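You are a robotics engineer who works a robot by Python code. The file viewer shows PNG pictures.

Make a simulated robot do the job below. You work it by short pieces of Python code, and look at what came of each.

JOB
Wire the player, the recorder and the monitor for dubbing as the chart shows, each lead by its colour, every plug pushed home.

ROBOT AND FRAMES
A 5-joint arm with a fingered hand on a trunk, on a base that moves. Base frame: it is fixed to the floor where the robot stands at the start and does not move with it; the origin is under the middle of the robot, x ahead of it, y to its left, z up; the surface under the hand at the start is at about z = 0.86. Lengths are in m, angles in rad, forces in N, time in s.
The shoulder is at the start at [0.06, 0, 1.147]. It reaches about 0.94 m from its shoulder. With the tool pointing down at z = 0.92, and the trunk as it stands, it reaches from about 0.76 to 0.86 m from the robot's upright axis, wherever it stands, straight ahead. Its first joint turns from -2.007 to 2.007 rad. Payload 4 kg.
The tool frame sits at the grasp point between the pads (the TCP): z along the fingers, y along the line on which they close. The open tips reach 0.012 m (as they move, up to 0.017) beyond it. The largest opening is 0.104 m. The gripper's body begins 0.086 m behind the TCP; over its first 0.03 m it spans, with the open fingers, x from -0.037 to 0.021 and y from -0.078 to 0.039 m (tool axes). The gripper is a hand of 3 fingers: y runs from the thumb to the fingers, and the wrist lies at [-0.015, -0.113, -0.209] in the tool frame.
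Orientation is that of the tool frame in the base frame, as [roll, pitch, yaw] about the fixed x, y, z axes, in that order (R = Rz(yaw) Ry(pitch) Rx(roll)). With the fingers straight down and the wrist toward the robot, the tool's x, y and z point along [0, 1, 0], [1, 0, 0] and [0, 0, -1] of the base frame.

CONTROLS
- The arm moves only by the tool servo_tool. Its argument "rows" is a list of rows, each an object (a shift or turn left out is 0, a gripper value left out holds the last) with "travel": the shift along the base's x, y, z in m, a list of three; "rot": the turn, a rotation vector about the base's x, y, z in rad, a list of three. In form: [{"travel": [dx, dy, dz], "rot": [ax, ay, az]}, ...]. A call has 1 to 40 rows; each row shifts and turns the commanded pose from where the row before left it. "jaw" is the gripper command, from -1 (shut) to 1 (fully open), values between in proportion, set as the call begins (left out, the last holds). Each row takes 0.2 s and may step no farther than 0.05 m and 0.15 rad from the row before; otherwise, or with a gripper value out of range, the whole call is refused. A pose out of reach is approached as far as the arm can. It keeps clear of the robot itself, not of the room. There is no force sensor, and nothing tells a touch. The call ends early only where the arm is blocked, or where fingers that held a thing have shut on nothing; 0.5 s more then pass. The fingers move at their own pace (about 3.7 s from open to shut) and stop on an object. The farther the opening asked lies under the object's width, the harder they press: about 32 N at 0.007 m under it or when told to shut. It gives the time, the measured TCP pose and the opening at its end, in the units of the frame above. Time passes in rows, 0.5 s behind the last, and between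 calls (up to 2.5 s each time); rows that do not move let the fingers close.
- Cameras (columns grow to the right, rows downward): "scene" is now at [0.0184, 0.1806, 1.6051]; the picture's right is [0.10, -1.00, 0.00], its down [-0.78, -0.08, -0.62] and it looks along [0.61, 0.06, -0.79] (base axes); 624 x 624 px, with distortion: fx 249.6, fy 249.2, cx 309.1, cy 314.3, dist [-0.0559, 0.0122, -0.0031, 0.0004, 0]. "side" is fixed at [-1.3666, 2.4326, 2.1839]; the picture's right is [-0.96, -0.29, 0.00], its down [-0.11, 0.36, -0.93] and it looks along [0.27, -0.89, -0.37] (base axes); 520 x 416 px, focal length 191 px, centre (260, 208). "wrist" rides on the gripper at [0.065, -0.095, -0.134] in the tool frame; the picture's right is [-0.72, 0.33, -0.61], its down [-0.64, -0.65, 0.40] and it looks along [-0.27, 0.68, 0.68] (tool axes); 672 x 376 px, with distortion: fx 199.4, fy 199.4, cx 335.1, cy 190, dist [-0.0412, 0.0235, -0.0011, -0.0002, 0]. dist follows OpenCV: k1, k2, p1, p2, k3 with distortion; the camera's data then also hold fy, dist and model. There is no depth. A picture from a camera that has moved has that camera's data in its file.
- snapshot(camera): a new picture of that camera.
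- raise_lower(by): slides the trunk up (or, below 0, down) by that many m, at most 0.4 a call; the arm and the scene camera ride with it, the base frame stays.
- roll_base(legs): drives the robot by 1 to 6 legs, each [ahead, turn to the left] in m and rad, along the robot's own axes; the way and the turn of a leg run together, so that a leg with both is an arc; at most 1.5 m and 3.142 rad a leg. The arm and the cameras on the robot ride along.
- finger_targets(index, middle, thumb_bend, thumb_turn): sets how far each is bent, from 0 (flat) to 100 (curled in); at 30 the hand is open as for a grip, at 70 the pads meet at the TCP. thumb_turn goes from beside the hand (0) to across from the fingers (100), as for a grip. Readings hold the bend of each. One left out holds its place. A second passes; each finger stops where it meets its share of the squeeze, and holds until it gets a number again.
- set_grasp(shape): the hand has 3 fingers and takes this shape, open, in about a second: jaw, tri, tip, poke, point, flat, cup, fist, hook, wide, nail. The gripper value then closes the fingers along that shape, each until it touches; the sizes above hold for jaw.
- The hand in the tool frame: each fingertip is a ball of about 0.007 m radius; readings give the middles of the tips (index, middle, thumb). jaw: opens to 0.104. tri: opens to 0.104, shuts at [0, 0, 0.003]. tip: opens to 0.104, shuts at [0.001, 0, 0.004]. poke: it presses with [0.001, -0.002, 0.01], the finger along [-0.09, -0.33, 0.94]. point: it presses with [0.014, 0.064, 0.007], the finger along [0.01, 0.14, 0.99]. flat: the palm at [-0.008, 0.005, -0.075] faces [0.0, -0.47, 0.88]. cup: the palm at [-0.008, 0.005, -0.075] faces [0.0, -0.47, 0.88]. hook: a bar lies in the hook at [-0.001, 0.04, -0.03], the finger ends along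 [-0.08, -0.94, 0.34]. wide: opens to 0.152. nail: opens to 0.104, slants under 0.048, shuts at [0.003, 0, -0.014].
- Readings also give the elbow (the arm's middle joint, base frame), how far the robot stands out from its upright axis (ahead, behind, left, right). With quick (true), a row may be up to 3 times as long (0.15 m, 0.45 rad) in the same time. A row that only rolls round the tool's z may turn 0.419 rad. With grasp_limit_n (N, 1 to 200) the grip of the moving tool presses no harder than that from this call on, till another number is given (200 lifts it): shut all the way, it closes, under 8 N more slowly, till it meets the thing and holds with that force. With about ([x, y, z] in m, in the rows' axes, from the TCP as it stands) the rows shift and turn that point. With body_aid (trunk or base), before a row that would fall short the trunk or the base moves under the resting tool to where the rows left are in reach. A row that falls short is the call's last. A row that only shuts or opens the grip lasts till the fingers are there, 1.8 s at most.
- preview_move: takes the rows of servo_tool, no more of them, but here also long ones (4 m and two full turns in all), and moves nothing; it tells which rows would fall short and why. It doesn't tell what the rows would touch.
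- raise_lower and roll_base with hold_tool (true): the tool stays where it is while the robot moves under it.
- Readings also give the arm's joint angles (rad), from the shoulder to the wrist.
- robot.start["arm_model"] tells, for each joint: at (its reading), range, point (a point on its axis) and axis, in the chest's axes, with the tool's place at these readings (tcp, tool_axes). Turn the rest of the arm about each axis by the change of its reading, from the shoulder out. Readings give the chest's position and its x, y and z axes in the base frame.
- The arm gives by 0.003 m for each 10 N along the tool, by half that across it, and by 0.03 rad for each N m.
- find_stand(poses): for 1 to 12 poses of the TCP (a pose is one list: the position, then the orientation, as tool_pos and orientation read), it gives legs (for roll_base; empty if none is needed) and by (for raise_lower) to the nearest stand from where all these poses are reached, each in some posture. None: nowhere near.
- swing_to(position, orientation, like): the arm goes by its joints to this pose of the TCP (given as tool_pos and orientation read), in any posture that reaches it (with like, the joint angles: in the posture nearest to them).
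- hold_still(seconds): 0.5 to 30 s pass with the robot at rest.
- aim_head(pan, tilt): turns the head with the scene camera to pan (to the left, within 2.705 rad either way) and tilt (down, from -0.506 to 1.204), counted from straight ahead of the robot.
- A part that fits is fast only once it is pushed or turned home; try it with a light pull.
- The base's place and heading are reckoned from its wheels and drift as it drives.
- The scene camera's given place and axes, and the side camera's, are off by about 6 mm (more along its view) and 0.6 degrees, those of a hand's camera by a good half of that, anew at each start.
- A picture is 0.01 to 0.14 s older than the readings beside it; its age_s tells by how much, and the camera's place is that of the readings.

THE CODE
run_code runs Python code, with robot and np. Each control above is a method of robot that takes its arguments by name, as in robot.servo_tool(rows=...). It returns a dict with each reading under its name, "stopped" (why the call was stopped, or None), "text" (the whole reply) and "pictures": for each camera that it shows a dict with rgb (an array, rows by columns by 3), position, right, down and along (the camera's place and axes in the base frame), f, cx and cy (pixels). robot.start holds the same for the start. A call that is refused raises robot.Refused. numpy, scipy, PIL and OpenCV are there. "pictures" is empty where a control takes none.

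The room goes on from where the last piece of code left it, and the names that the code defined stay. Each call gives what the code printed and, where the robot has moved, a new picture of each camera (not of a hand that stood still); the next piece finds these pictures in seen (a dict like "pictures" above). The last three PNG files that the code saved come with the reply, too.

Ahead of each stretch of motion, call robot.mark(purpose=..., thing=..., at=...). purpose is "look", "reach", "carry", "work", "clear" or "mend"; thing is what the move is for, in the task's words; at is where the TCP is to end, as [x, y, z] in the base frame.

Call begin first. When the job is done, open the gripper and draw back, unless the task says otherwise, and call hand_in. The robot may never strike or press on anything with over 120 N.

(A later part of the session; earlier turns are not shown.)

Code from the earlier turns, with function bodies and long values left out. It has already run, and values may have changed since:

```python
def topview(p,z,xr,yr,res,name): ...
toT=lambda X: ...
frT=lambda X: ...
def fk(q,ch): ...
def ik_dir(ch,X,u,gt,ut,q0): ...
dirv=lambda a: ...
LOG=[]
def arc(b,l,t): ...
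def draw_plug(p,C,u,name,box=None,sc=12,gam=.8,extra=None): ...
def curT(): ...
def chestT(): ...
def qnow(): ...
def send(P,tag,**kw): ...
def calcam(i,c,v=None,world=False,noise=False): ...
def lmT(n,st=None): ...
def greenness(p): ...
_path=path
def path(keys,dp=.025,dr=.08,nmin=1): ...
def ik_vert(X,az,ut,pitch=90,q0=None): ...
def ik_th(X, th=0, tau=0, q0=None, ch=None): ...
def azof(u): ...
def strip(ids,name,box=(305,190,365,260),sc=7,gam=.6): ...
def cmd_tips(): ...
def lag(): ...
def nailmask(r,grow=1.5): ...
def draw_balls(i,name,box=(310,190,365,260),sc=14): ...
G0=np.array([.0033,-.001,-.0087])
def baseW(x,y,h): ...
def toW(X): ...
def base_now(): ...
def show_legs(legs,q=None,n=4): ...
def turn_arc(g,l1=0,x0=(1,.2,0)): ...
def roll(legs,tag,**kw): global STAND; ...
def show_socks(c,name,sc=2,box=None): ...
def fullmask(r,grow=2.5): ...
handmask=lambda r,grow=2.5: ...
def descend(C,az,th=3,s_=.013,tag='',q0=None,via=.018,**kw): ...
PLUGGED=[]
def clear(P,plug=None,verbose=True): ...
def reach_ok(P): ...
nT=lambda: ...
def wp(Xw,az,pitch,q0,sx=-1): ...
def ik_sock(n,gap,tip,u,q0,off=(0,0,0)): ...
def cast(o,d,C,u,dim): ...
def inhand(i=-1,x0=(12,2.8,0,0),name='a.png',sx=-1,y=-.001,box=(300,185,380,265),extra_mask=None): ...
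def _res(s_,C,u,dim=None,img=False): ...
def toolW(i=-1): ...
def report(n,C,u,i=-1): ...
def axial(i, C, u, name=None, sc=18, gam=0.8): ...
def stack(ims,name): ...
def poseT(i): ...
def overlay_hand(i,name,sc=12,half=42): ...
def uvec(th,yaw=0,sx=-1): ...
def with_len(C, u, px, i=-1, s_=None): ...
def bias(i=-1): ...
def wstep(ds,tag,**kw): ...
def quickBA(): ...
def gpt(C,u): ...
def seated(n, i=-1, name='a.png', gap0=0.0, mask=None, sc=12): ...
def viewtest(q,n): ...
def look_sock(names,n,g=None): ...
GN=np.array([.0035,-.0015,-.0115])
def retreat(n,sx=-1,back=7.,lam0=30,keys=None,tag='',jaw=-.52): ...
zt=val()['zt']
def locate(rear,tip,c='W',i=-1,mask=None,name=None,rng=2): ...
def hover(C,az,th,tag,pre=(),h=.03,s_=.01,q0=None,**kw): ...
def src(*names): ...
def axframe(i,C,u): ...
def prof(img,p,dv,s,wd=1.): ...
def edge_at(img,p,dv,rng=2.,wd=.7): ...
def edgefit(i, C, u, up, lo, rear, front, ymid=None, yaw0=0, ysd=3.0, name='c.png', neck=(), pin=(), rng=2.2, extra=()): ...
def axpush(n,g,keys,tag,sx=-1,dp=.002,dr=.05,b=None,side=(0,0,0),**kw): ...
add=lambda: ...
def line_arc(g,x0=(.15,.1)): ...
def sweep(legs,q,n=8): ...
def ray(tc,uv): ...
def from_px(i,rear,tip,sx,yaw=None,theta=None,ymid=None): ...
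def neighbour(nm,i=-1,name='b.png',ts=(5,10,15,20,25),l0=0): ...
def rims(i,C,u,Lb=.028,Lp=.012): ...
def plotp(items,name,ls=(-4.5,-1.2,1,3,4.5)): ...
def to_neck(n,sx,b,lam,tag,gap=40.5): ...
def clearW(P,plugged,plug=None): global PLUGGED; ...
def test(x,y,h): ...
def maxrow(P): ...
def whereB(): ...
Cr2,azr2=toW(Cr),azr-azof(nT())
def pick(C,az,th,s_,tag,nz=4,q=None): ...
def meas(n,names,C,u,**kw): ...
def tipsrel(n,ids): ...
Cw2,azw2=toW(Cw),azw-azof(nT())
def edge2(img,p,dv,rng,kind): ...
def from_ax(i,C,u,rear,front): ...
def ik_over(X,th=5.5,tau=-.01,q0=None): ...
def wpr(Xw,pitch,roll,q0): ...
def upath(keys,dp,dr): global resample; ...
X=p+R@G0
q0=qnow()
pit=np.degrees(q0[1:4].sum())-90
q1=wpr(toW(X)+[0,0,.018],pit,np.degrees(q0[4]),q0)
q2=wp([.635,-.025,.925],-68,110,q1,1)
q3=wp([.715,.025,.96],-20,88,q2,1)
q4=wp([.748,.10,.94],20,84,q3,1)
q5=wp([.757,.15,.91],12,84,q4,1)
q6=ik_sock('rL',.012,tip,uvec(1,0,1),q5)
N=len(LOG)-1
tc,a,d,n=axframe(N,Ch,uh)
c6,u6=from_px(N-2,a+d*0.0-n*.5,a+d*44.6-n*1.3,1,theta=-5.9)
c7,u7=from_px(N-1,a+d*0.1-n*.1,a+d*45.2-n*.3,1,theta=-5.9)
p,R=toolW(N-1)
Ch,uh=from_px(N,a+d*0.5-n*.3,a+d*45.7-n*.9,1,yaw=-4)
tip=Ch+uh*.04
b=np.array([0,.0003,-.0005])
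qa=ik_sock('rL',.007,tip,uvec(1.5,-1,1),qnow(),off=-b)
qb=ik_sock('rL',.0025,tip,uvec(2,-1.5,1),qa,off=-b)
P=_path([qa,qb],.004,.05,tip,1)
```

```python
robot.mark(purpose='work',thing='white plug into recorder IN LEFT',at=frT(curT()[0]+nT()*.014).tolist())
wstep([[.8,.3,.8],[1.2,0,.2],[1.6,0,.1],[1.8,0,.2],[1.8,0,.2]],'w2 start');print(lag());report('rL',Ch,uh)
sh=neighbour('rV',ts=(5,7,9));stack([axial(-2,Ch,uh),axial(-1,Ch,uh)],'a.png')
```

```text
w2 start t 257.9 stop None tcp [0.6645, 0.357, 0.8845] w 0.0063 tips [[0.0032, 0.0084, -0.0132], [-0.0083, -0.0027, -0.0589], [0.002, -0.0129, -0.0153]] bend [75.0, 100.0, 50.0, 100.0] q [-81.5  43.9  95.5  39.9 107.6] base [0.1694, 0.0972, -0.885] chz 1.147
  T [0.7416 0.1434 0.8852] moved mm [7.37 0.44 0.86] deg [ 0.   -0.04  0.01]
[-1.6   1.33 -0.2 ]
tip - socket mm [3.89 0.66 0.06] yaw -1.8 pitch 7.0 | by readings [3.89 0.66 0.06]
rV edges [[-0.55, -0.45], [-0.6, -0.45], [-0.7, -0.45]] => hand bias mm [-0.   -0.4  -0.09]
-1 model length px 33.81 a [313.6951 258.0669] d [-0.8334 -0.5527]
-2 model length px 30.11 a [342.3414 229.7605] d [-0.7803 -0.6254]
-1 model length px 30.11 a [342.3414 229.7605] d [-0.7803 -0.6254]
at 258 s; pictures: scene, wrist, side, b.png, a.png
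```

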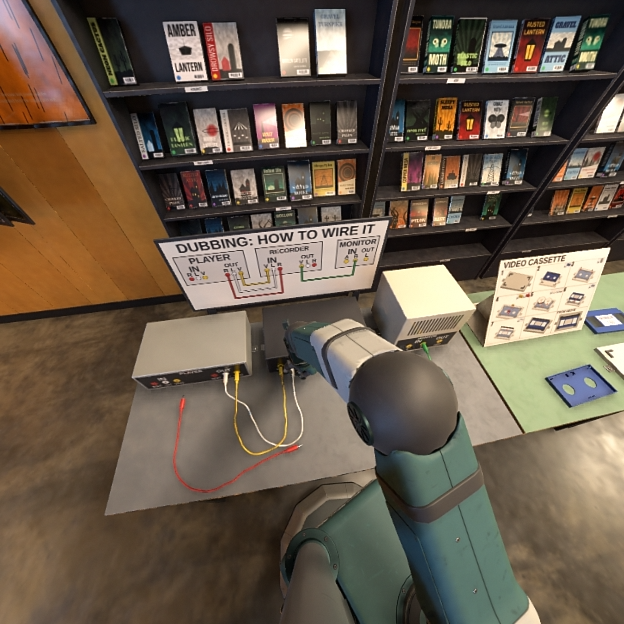

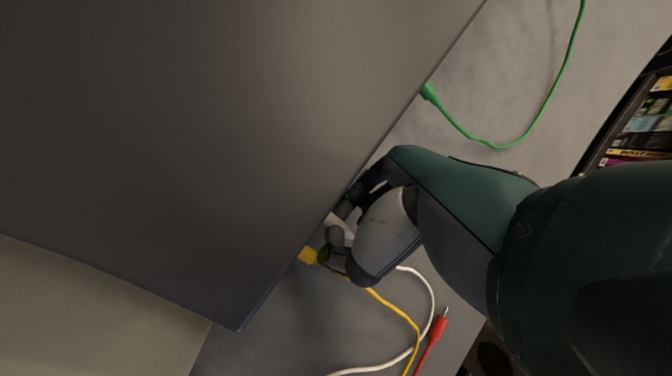

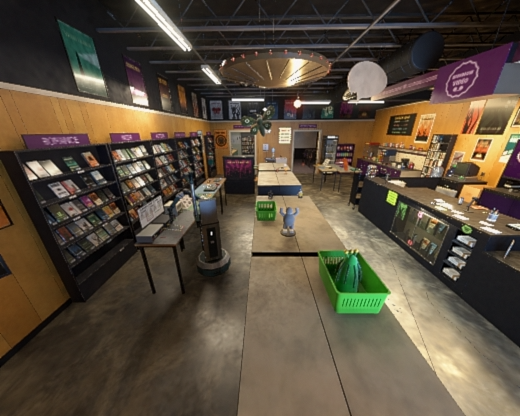

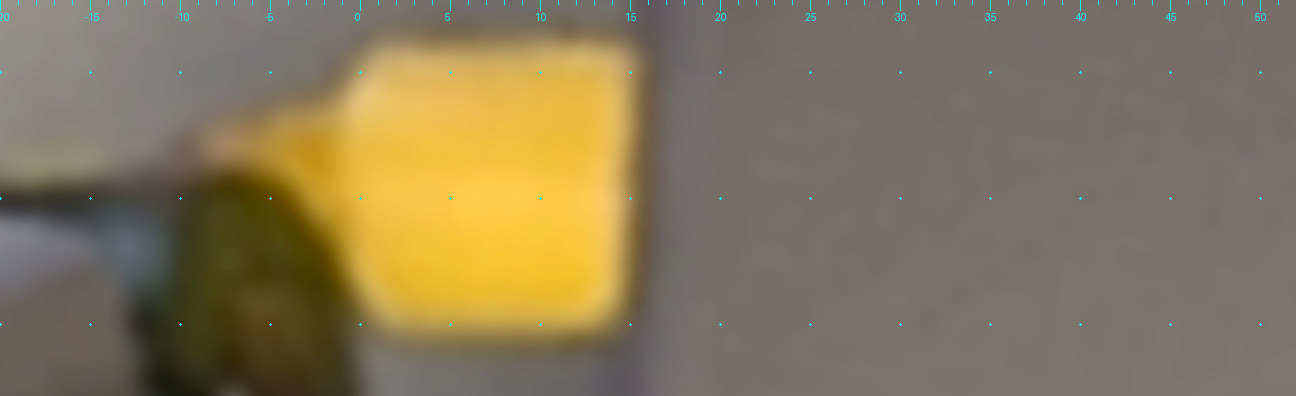

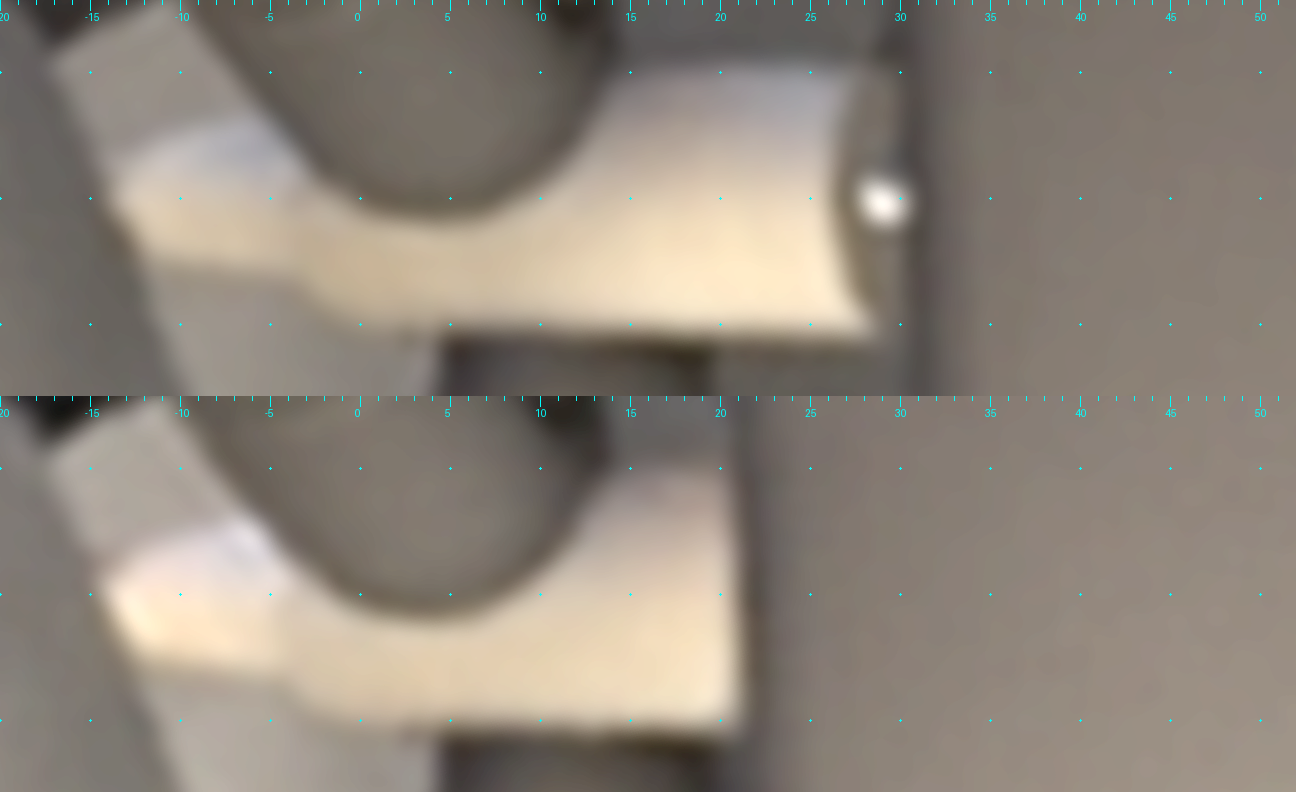

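```python
g=gpt(Ch,uh);b=np.array([-.0008,-.0003,0]);p,R=curT();print((p+R@g+b-lmT('rL'))*1e3)
axpush('rL',g,[(27,4,-1),(24,13,0),(20,22,0)],'w2 push',sx=1,b=b,jaw=-1,grasp_limit_n=10)
p,R=curT();print((p+R@g-lmT('rL'))*1e3,lag());show_socks('W','b.png',5,(220,110,460,320));seated('rL',gap0=5)
```

```text
[-28.4272   2.4482  -3.8106]
[-81.9  39.  109.7  13.2 120.3] 12
clear {'rec': (10, 0, 16), 'table': (21, 11, 5), 'rV': (12, 0, 7)}
w2 push t 260.3 stop None tcp [0.6765, 0.36, 0.8895] w 0.0047 tips [[0.0052, 0.0077, -0.013], [-0.0083, -0.0027, -0.0589], [0.002, -0.0129, -0.016]] bend [75.0, 100.0, 50.0, 100.0] q [-81.7  39.  109.7  13.2 120.5] base [0.1694, 0.0972, -0.885] chz 1.1473
  n 11 T [0.7526 0.1421 0.8902] err mm [-1.84 -0.88  0.62] deg [-0.11 -0.07 -0.26]
[-21.0711   0.2303   0.633 ] [-3.65  0.6   0.95]
W {'rV': [296.3, 249.9], 'rL': [313.2, 214.4], 'rR': [330.3, 178.3], 'oV': [387.8, 57.3], 'oL': [405.0, 21.0]}
rL gap mm, side mm, tilt deg [ 6.55 -0.16  0.17] rms 7.7
at 260 s; pictures: scene, wrist, side, b.png, a.png
```

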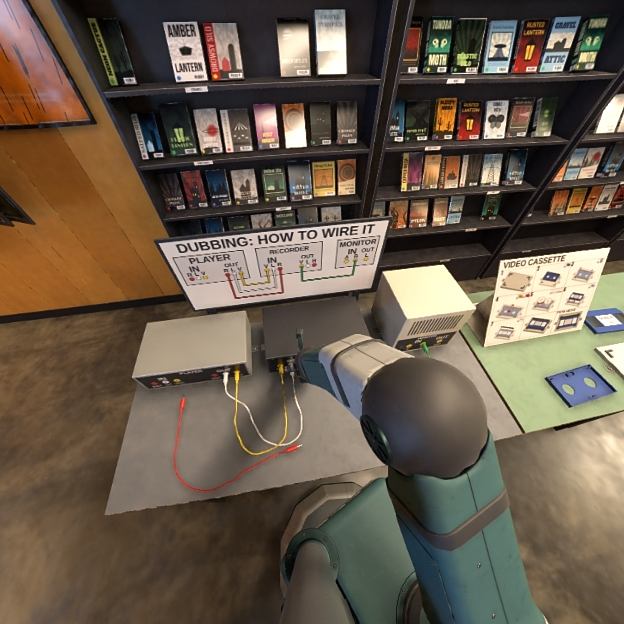

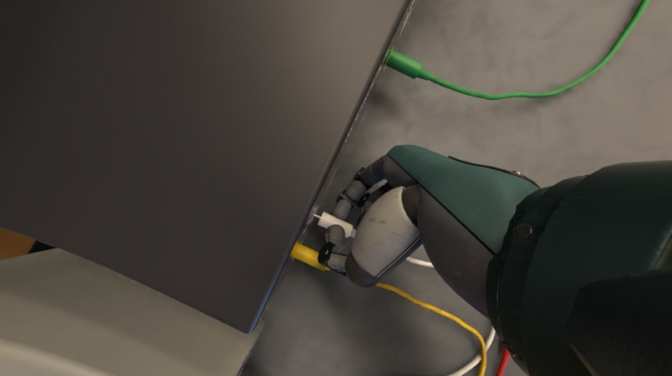

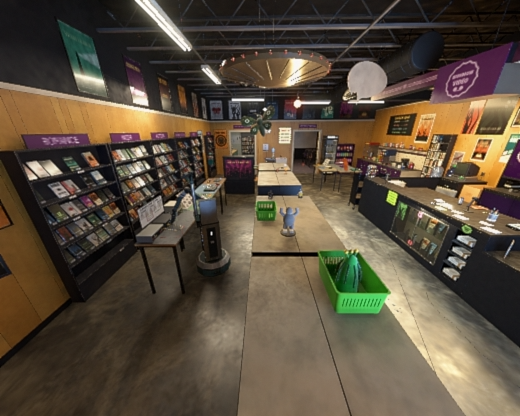

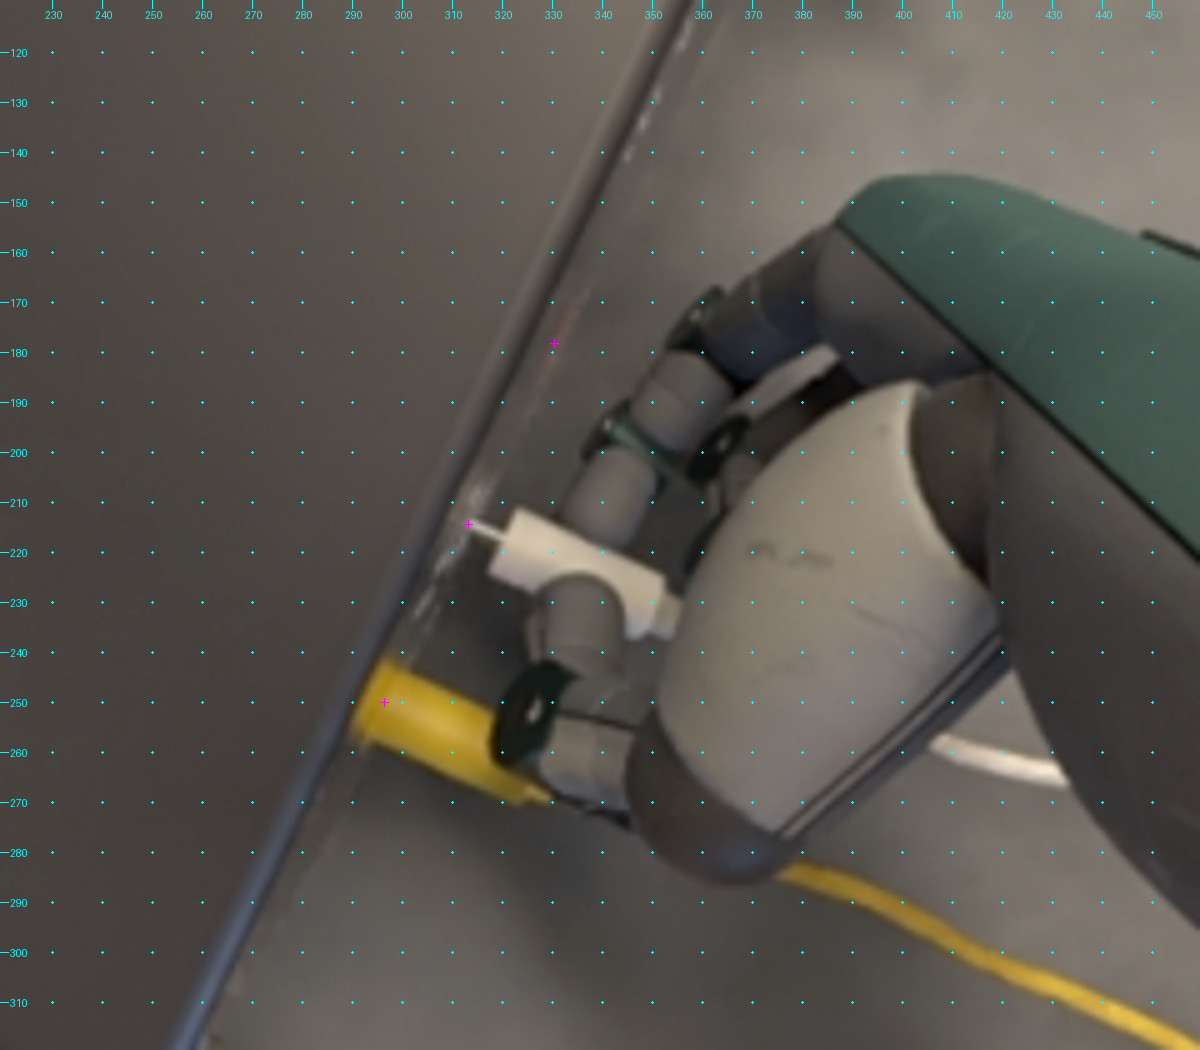

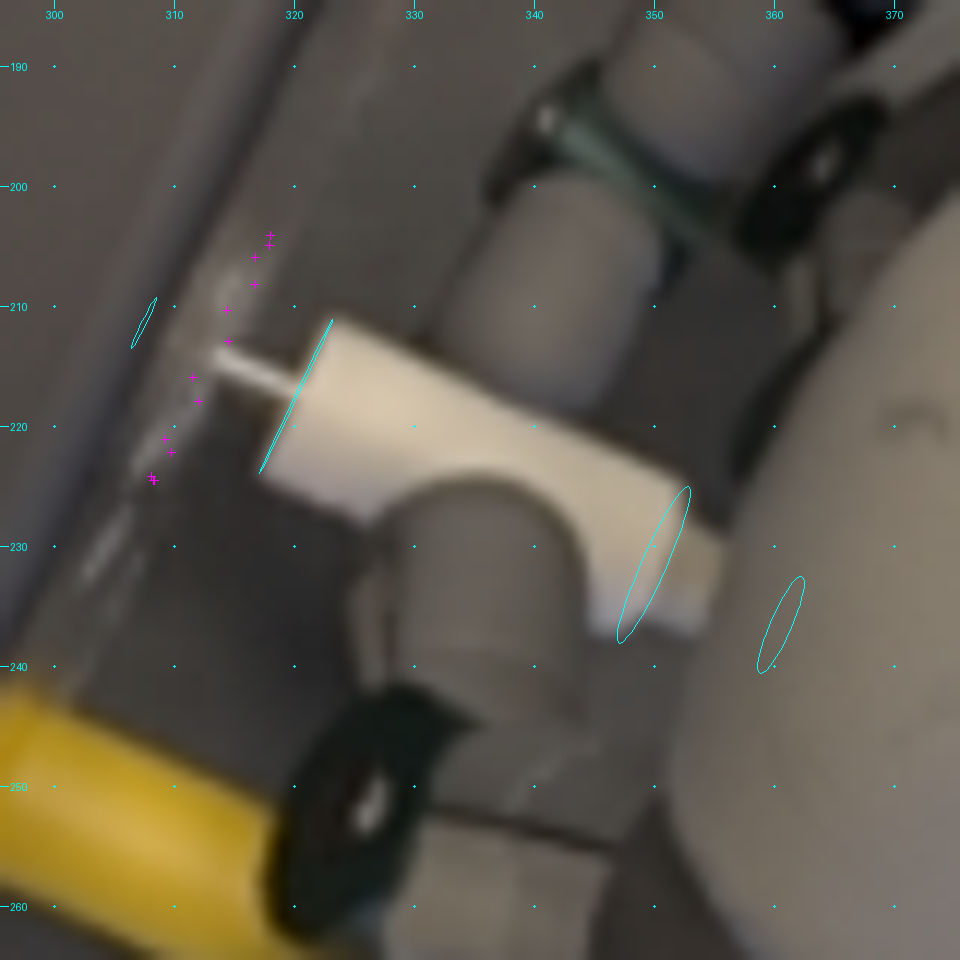

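```python
wstep([[.8,0,-.3],[.8,0,-.2]],'w2 push2')
to_neck('rL',1,np.array([0,0,0.]),29,'w2 back',gap=41.5);show_socks('W','b.png',5,(220,30,460,290));seated('rL',gap0=5)
```

```text
w2 push2 t 260.9 stop None tcp [0.6777, 0.3605, 0.8892] w 0.0047 tips [[0.0052, 0.0077, -0.013], [-0.0083, -0.0027, -0.0589], [0.002, -0.0129, -0.016]] bend [75.0, 100.0, 50.0, 100.0] q [-81.7  39.1 109.6  13.2 120.5] base [0.1694, 0.0972, -0.885] chz 1.1473
  T [0.7548 0.1427 0.8903] moved mm [2.16 0.58 0.1 ] deg [ 0.04 -0.16 -0.13]
[-82.9  36.6 118.2   1.4 126.7] 9
clear {'rec': (12, 0, 0), 'table': (19, 8, 5), 'rV': (16, 0, 7)}
w2 back t 263.1 stop None tcp [0.6567, 0.355, 0.8887] w 0.0155 tips [[0.0024, 0.0148, -0.0136], [-0.0095, -0.004, -0.0481], [0.002, -0.0164, -0.0148]] bend [73.0, 93.0, 50.0, 100.0] q [-82.8  36.6 118.7   0.8 126.8] base [0.1694, 0.0972, -0.885] chz 1.1479
  n 8 T [0.7316 0.1436 0.8903] err mm [ 1.34 -0.32 -0.51] deg [-0.1  -0.12 -0.09]
GN - socket by readings [-43.39   1.45  -0.5 ] lag [-2.03  0.86  0.4 ]
W {'pV': [231.0, 371.1], 'rV': [276.5, 241.8], 'rL': [288.9, 206.3], 'rR': [301.9, 169.5], 'oV': [348.6, 39.2]}
rL gap mm, side mm, tilt deg [5.7  0.74 0.77] rms 8.3
at 263 s; pictures: scene, wrist, side, b.png, a.png
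```

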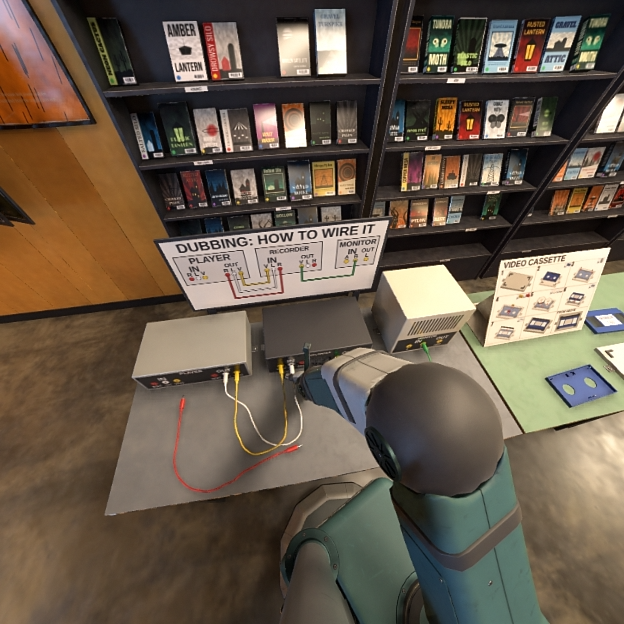

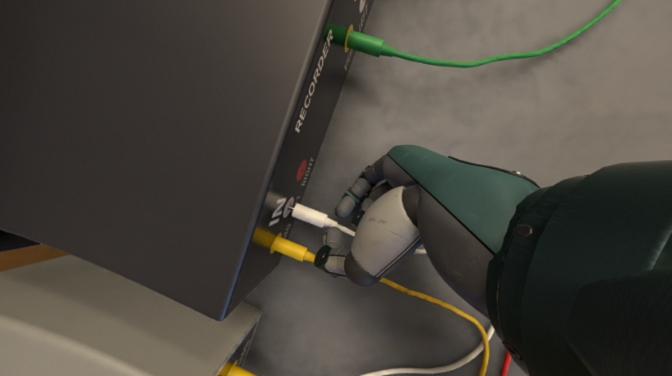

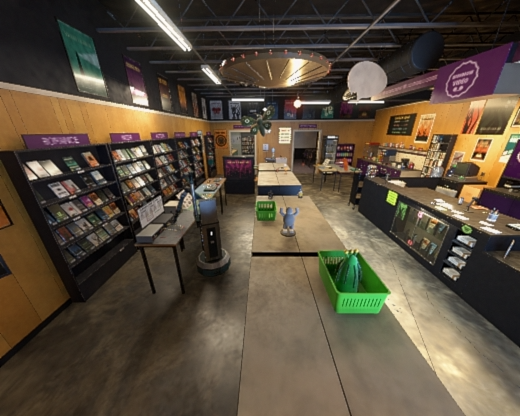

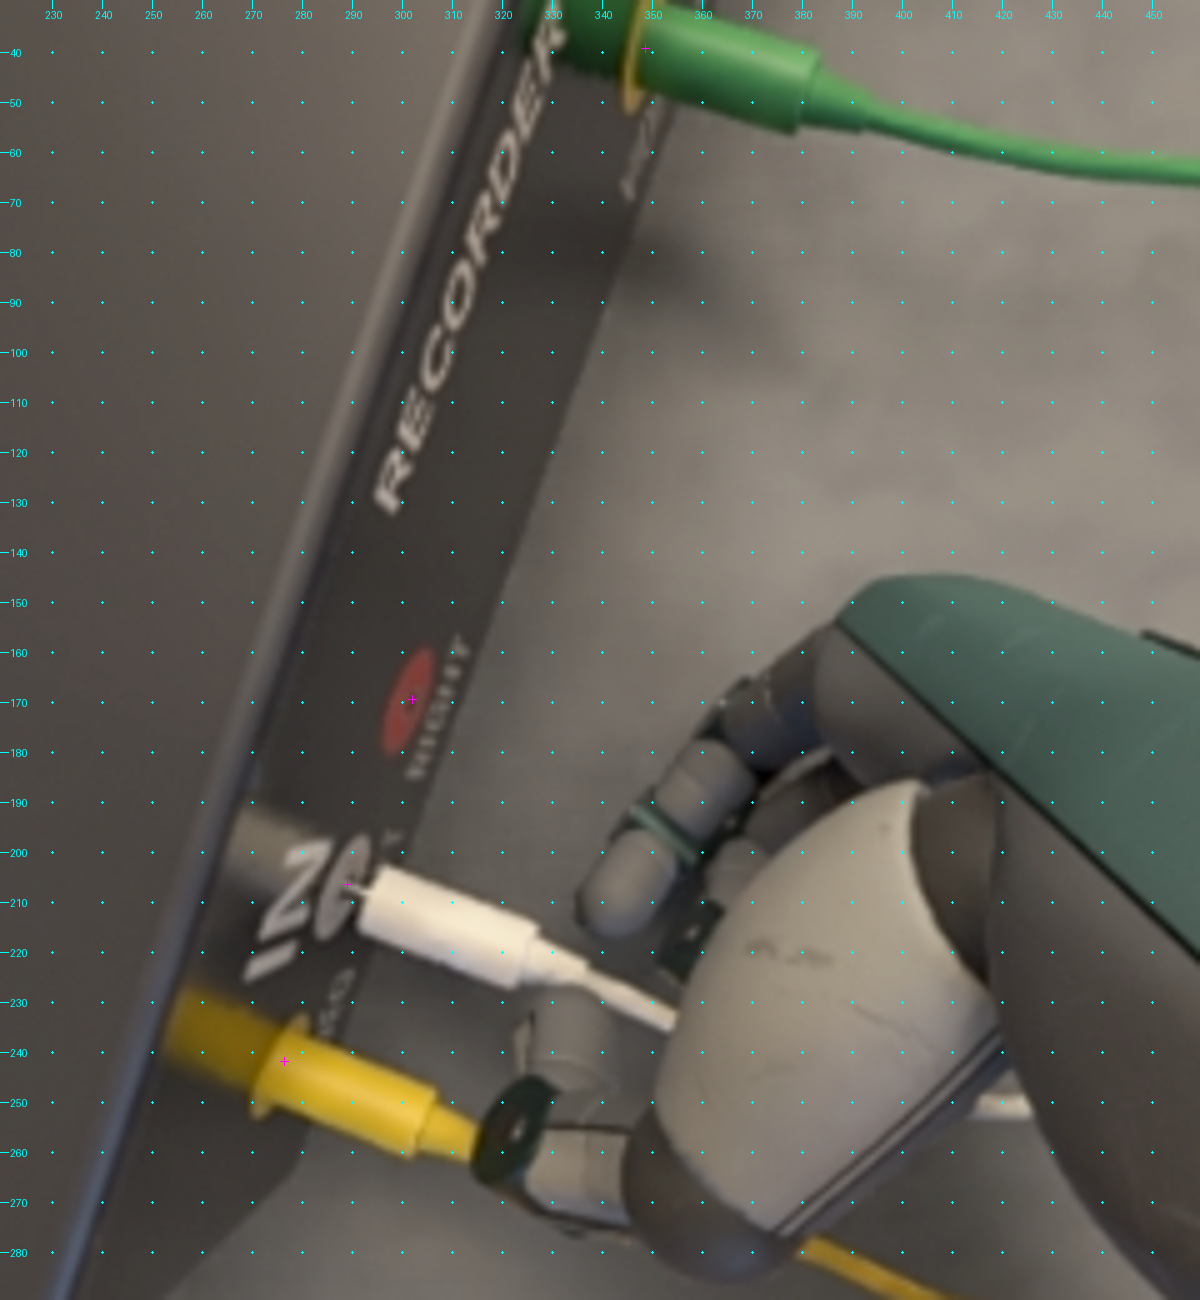

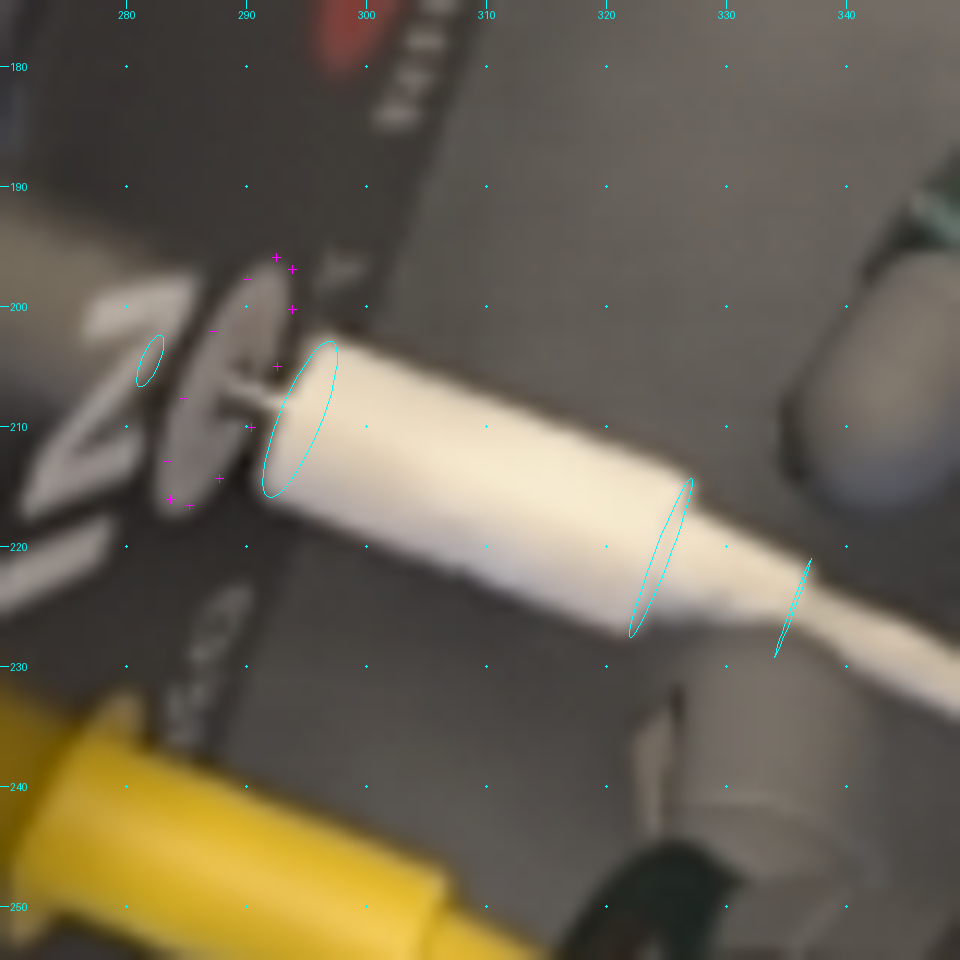

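```python
d=look_sock(['rR'],'rL',GN);c=np.clip(np.array([-41,0,.3])-d,-2.5,2.5);print(c)
wstep([c,[0,0,0],[0,0,0]],'w2 neck',jaw=-1,grasp_limit_n=9)
d=look_sock(['rR'],'rL',GN);c=np.clip(-d*[0,1,1],-1.2,1.2)/2*.7
wstep([c+[2,0,0],c+[2,0,0],[2,.1,0],[2,.1,0],[2,.1,0],[1.5,.1,0],[1.5,.1,0],[1,0,0]],'w2 press')
look_sock(['rR'],'rL',GN);seated('rL',gap0=1);tipsrel('rL',(-1,))
```

```text
grip - socket [-43.66  -0.74  -0.6 ] lag [-2.03  0.86  0.4 ]
[2.5    0.7358 0.9018]
w2 neck t 264.1 stop None tcp [0.6582, 0.3564, 0.8909] w 0.0029 tips [[0.0033, 0.006, -0.0142], [-0.0095, -0.004, -0.0481], [0.0028, -0.0113, -0.0144]] bend [76.0, 94.0, 50.0, 100.0] q [-82.9  36.6 118.1   1.4 126.9] base [0.1694, 0.0972, -0.885] chz 1.1479
  T [0.7351 0.1446 0.8916] moved mm [3.56 1.07 1.27] deg [-0.03  0.04  0.04]
grip - socket [-40.76   0.86   0.56] lag [-1.15  1.23  0.69]
w2 press t 265.8 stop None tcp [0.6649, 0.3562, 0.8883] w 0.0024 tips [[0.0033, 0.006, -0.0142], [-0.0095, -0.0022, -0.0575], [0.0018, -0.0109, -0.0164]] bend [76.0, 100.0, 50.0, 100.0] q [-82.3  37.6 116.3   2.8 126.4] base [0.1694, 0.0972, -0.885] chz 1.1469
  T [0.7398 0.1408 0.8902] moved mm [ 4.65 -3.82 -1.38] deg [-0.28  0.33 -0.21]
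grip - socket [-34.66  -2.33  -0.44] lag [-10.68  -2.28  -0.14]
rL gap mm, side mm, tilt deg [ 0.14 -0.11  2.67] rms 8.2
w2 press [[-36.2, -9.1, -4.4], [-38.5, 1.5, 8.8]]
at 266 s; pictures: scene, wrist, side, a.png
```

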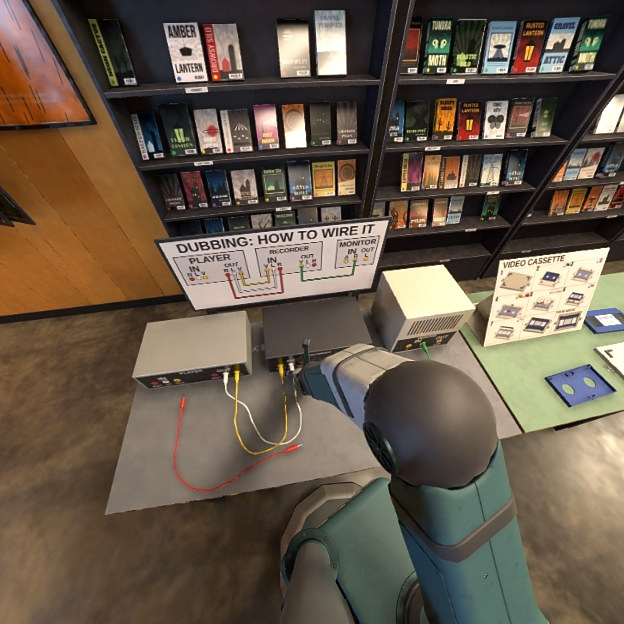

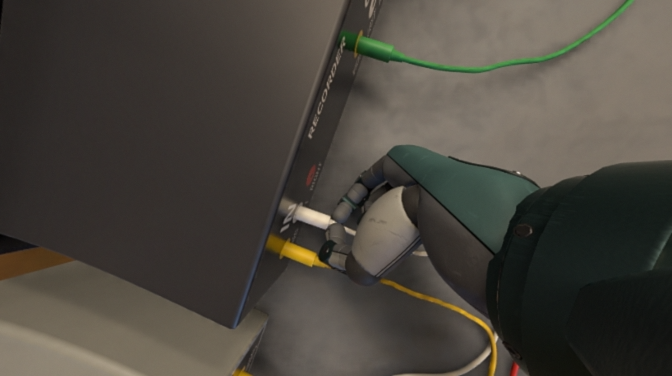

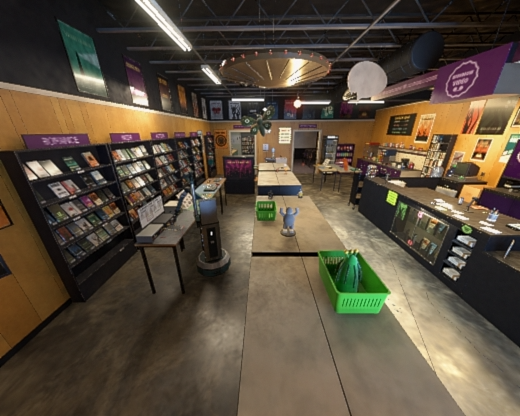

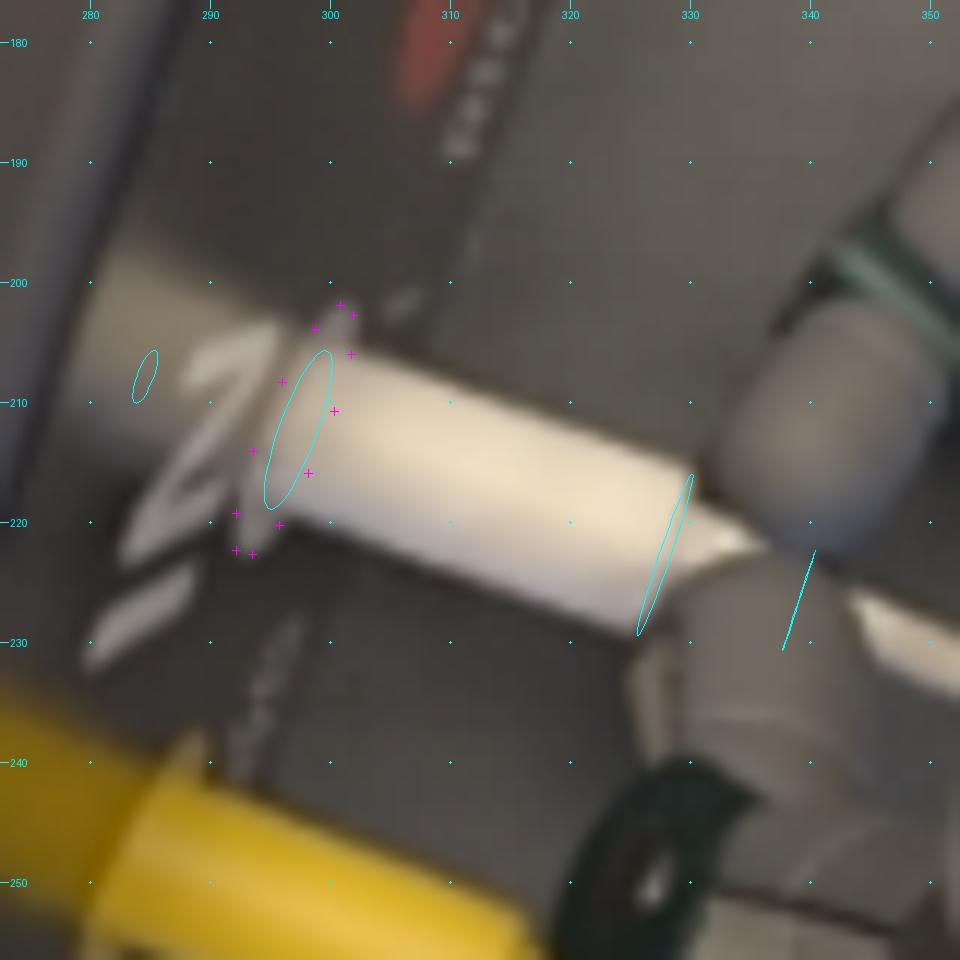

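```python
wstep([[0,1.2,.2],[0,1.1,.1]],'w2 square');look_sock(['rR'],'rL',GN);seated('rL',gap0=0);PLUGGED.append('rL')
topview(calcam(-1,'S',None,True,True),zt+.003,(.5,.75),(.05,.55),.0004001,'b.png')
topview(calcam(110,'W',None,True,True),zt+.004,(.55,.66),(.13,.30),.00015,'c.png')
```

```text
w2 square t 266.5 stop None tcp [0.6644, 0.3569, 0.8886] w 0.0025 tips [[0.0033, 0.006, -0.0142], [-0.0095, -0.0022, -0.0575], [0.0018, -0.0109, -0.0164]] bend [76.0, 100.0, 50.0, 100.0] q [-82.4  37.5 116.2   3.  126.6] base [0.1694, 0.0972, -0.885] chz 1.1469
  T [0.7414 0.1425 0.8906] moved mm [1.59 1.71 0.39] deg [ 0.13  0.09 -0.11]
grip - socket [-34.05  -1.17  -0.29] lag [-9.2  -2.96  0.05]
rL gap mm, side mm, tilt deg [-0.65  0.2   1.3 ] rms 8.6
at 267 s; pictures: scene, wrist, side, a.png, b.png, c.png
```

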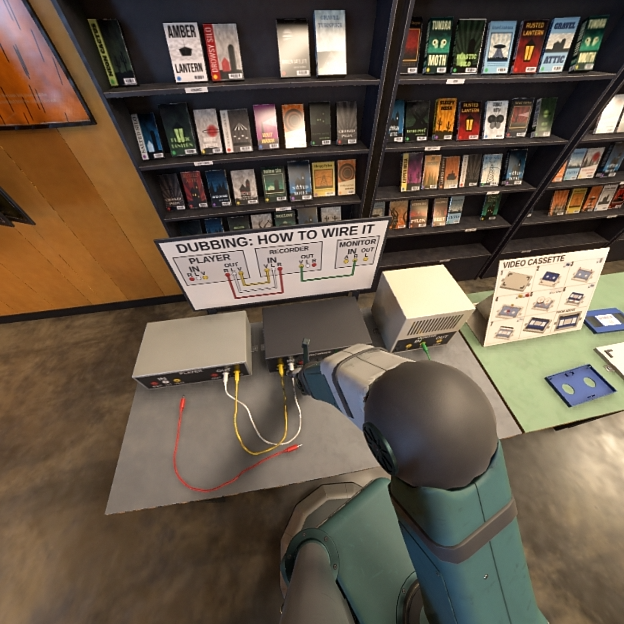

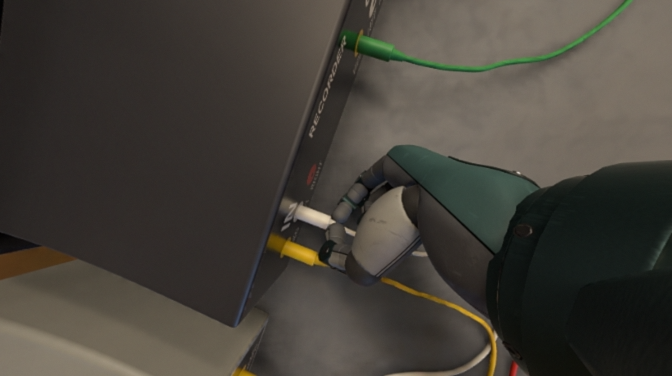

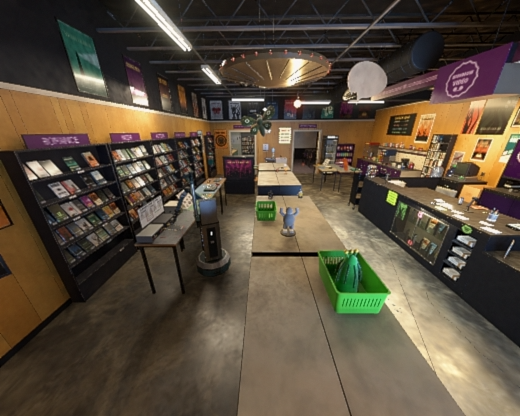

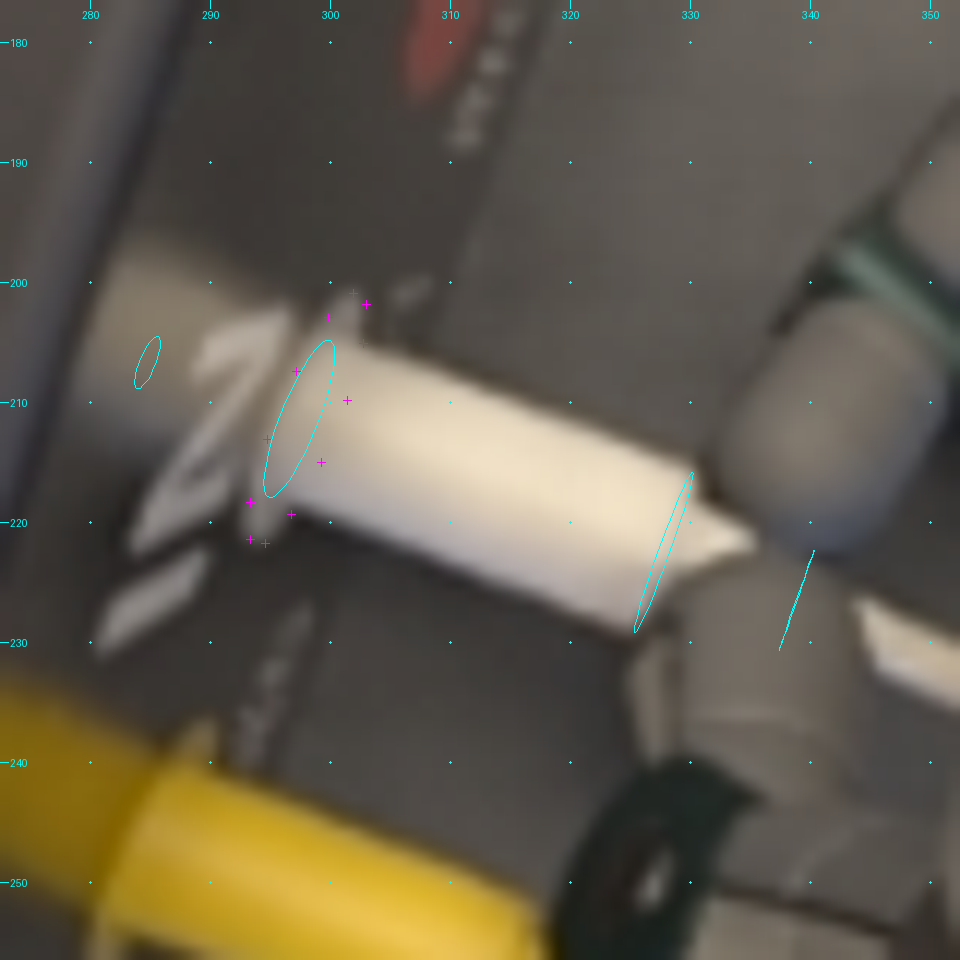

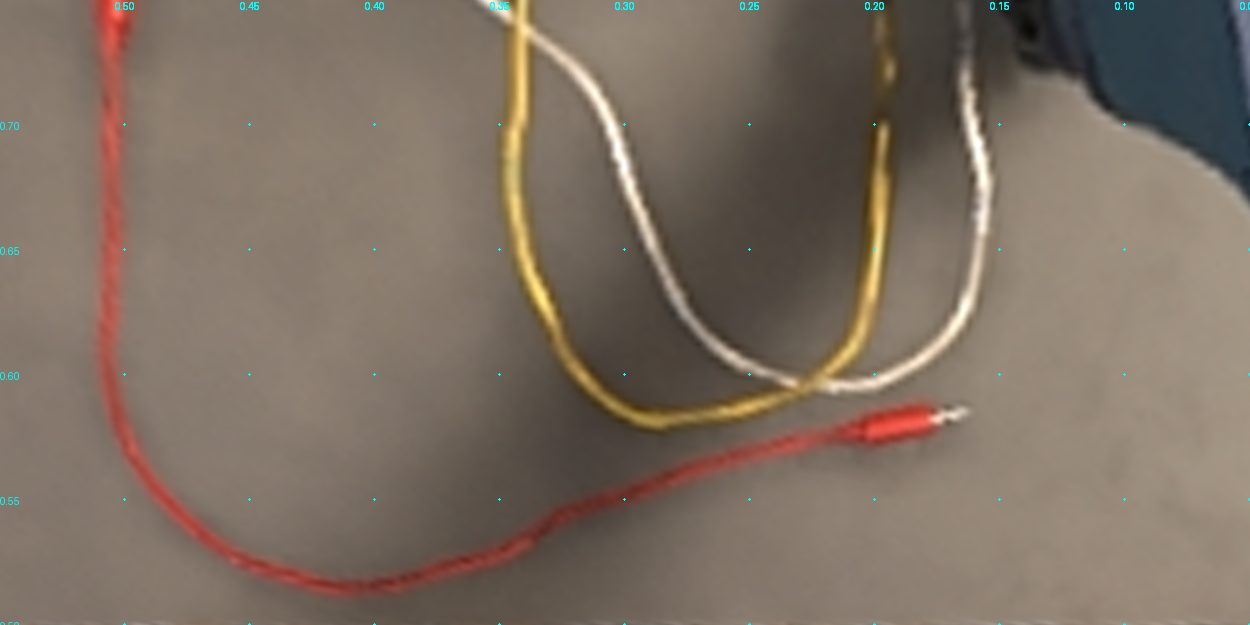

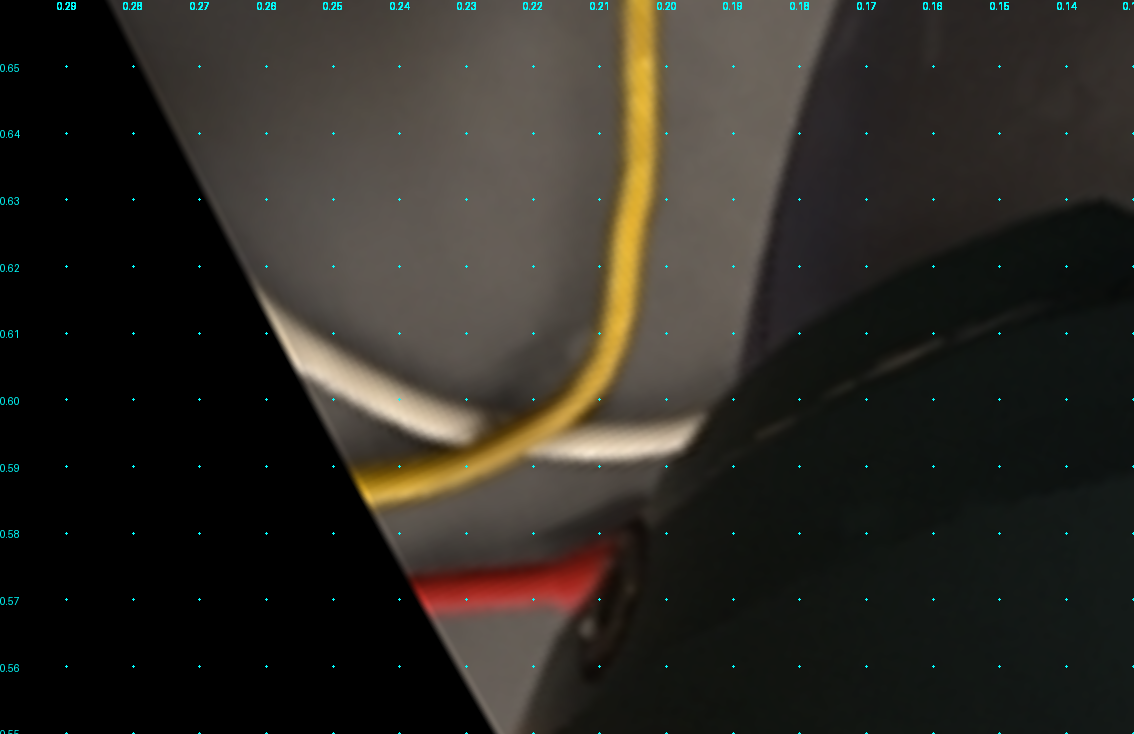

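```python
def release(sx,lam,keys,tag,jaw=-.52,dr=.11,dp=.025):
    p,R=curT();X0=p+R@G0;lx=lag()*1e-3*[1,1,0]*.9
    qa,_=ik_dir(chestT(),X0-R[:,2]*.014+[0,0,.013],nT(),G0,uvec(lam,0,sx),qnow());Q=[qa]
    for k in keys:Q.append(k(Q[-1]) if callable(k) else k)
    P=path(Q,dp,dr);P=[(P[0][0]-lx,P[0][1]),(P[0][0]-lx*.4,P[0][1])]+[P[0]]*2+P
    print(len(P),maxrow(P));clear(P[5:]);assert reach_ok(P);return P
legs=[[-.15,0]];c=arc(base_now(),*legs[0]);sh_=toT(np.r_[c[:2],0])-toT(np.r_[base_now()[:2],0])
X=lmT([.58,.194,.925])-sh_;qr,er=ik_over(X,6);print(np.degrees(qr),er,toW(X))
P=release(1,27,[lambda q:wpr([.745,.13,.95],72,131,q),qr],'w2 clear')
print(np.array([toW(p+R@G0) for p,R in P]))
robot.mark(purpose='clear',thing='white plug in recorder IN LEFT',at=frT(P[-1][0]).tolist())
send(P,'w2 clear',jaw=-.58,grasp_limit_n=20);assert LOG[-1]['r']['stopped'] is None
robot.mark(purpose='reach',thing='red lead, first plug',at=frT(lmT([.58,.194,.856])).tolist())
roll(legs,'roll M4');show_socks('S','b.png')
w=calcam(-1,'W');draw_plug(w,lmT(Cr2),dirv(azr2+azof(nT())),'a.png')
```

```text
[-77.0361  40.7647 100.9672  76.3501 170.1918] 3.63584306973454e-09 [0.6408 0.0569 0.925 ]
22 (np.float64(0.019781237996021217), np.float64(0.1331866652552634))
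clear {'rec': (29, 0, 0), 'table': (30, 0, 5), 'rV': (27, 0, 7), 'rL': (3, 0, 0)}
[[0.7898 0.1663 0.8975]
 [0.7849 0.1645 0.8975]
 [0.7817 0.1633 0.8975]
 [0.7817 0.1633 0.8975]
 [0.7817 0.1633 0.8975]
 [0.7792 0.1595 0.9083]
 [0.7746 0.1542 0.9192]
 [0.7677 0.1478 0.9312]
 [0.7572 0.1394 0.9439]
 [0.7422 0.1279 0.95  ]
 [0.7283 0.1174 0.9498]
 [0.7158 0.1082 0.9491]
 [0.7041 0.0998 0.9478]
 [0.6931 0.0921 0.9458]
 [0.6829 0.0851 0.9432]
 [0.6738 0.0788 0.9403]
 [0.6657 0.0734 0.9373]
 [0.6588 0.0688 0.9344]
 [0.6531 0.065  0.9316]
 [0.6484 0.0619 0.9292]
 [0.6444 0.0593 0.9271]
 [0.6408 0.0569 0.925 ]]
w2 clear t 271.0 stop None tcp [0.555, 0.2151, 0.9173] w 0.0217 tips [[0.0016, 0.019, -0.0137], [-0.0079, -0.0034, -0.0467], [0.0022, -0.0191, -0.0153]] bend [71.0, 93.0, 50.0, 100.0] q [-77.2  40.3 101.3  76.  170.2] base [0.1694, 0.0972, -0.885] chz 1.1475
  n 21 T [0.596  0.0407 0.9168] err mm [3.31 1.5  0.13] deg [-0.04 -0.33  0.33]
roll M4 t 272.5 stop None tcp [0.4619, 0.3303, 0.916] w 0.0217 tips [[0.0016, 0.019, -0.0137], [-0.0079, -0.0034, -0.0467], [0.0022, -0.0191, -0.0153]] bend [71.0, 93.0, 50.0, 100.0] q [-77.3  40.3 101.4  75.9 170.2] base [0.0767, 0.2132, -0.888] chz 1.147
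S {'pR': [257.4, 352.0], 'pL': [267.9, 350.5], 'pV': [278.3, 349.0], 'iR': [200.4, 359.9], 'iL': [211.2, 358.4], 'iV': [221.8, 356.9], 'rV': [319.1, 343.1], 'rL': [329.1, 341.6], 'rR': [339.1, 340.2], 'oV': [371.8, 335.3], 'oL': [381.3, 333.8], 'oR': [390.8, 332.4], 'mA': [437.5, 325.2], 'mB': [450.4, 323.2], 'mO': [465.3, 320.8]}
at 272 s; pictures: scene, wrist, side, b.png, a.png
```

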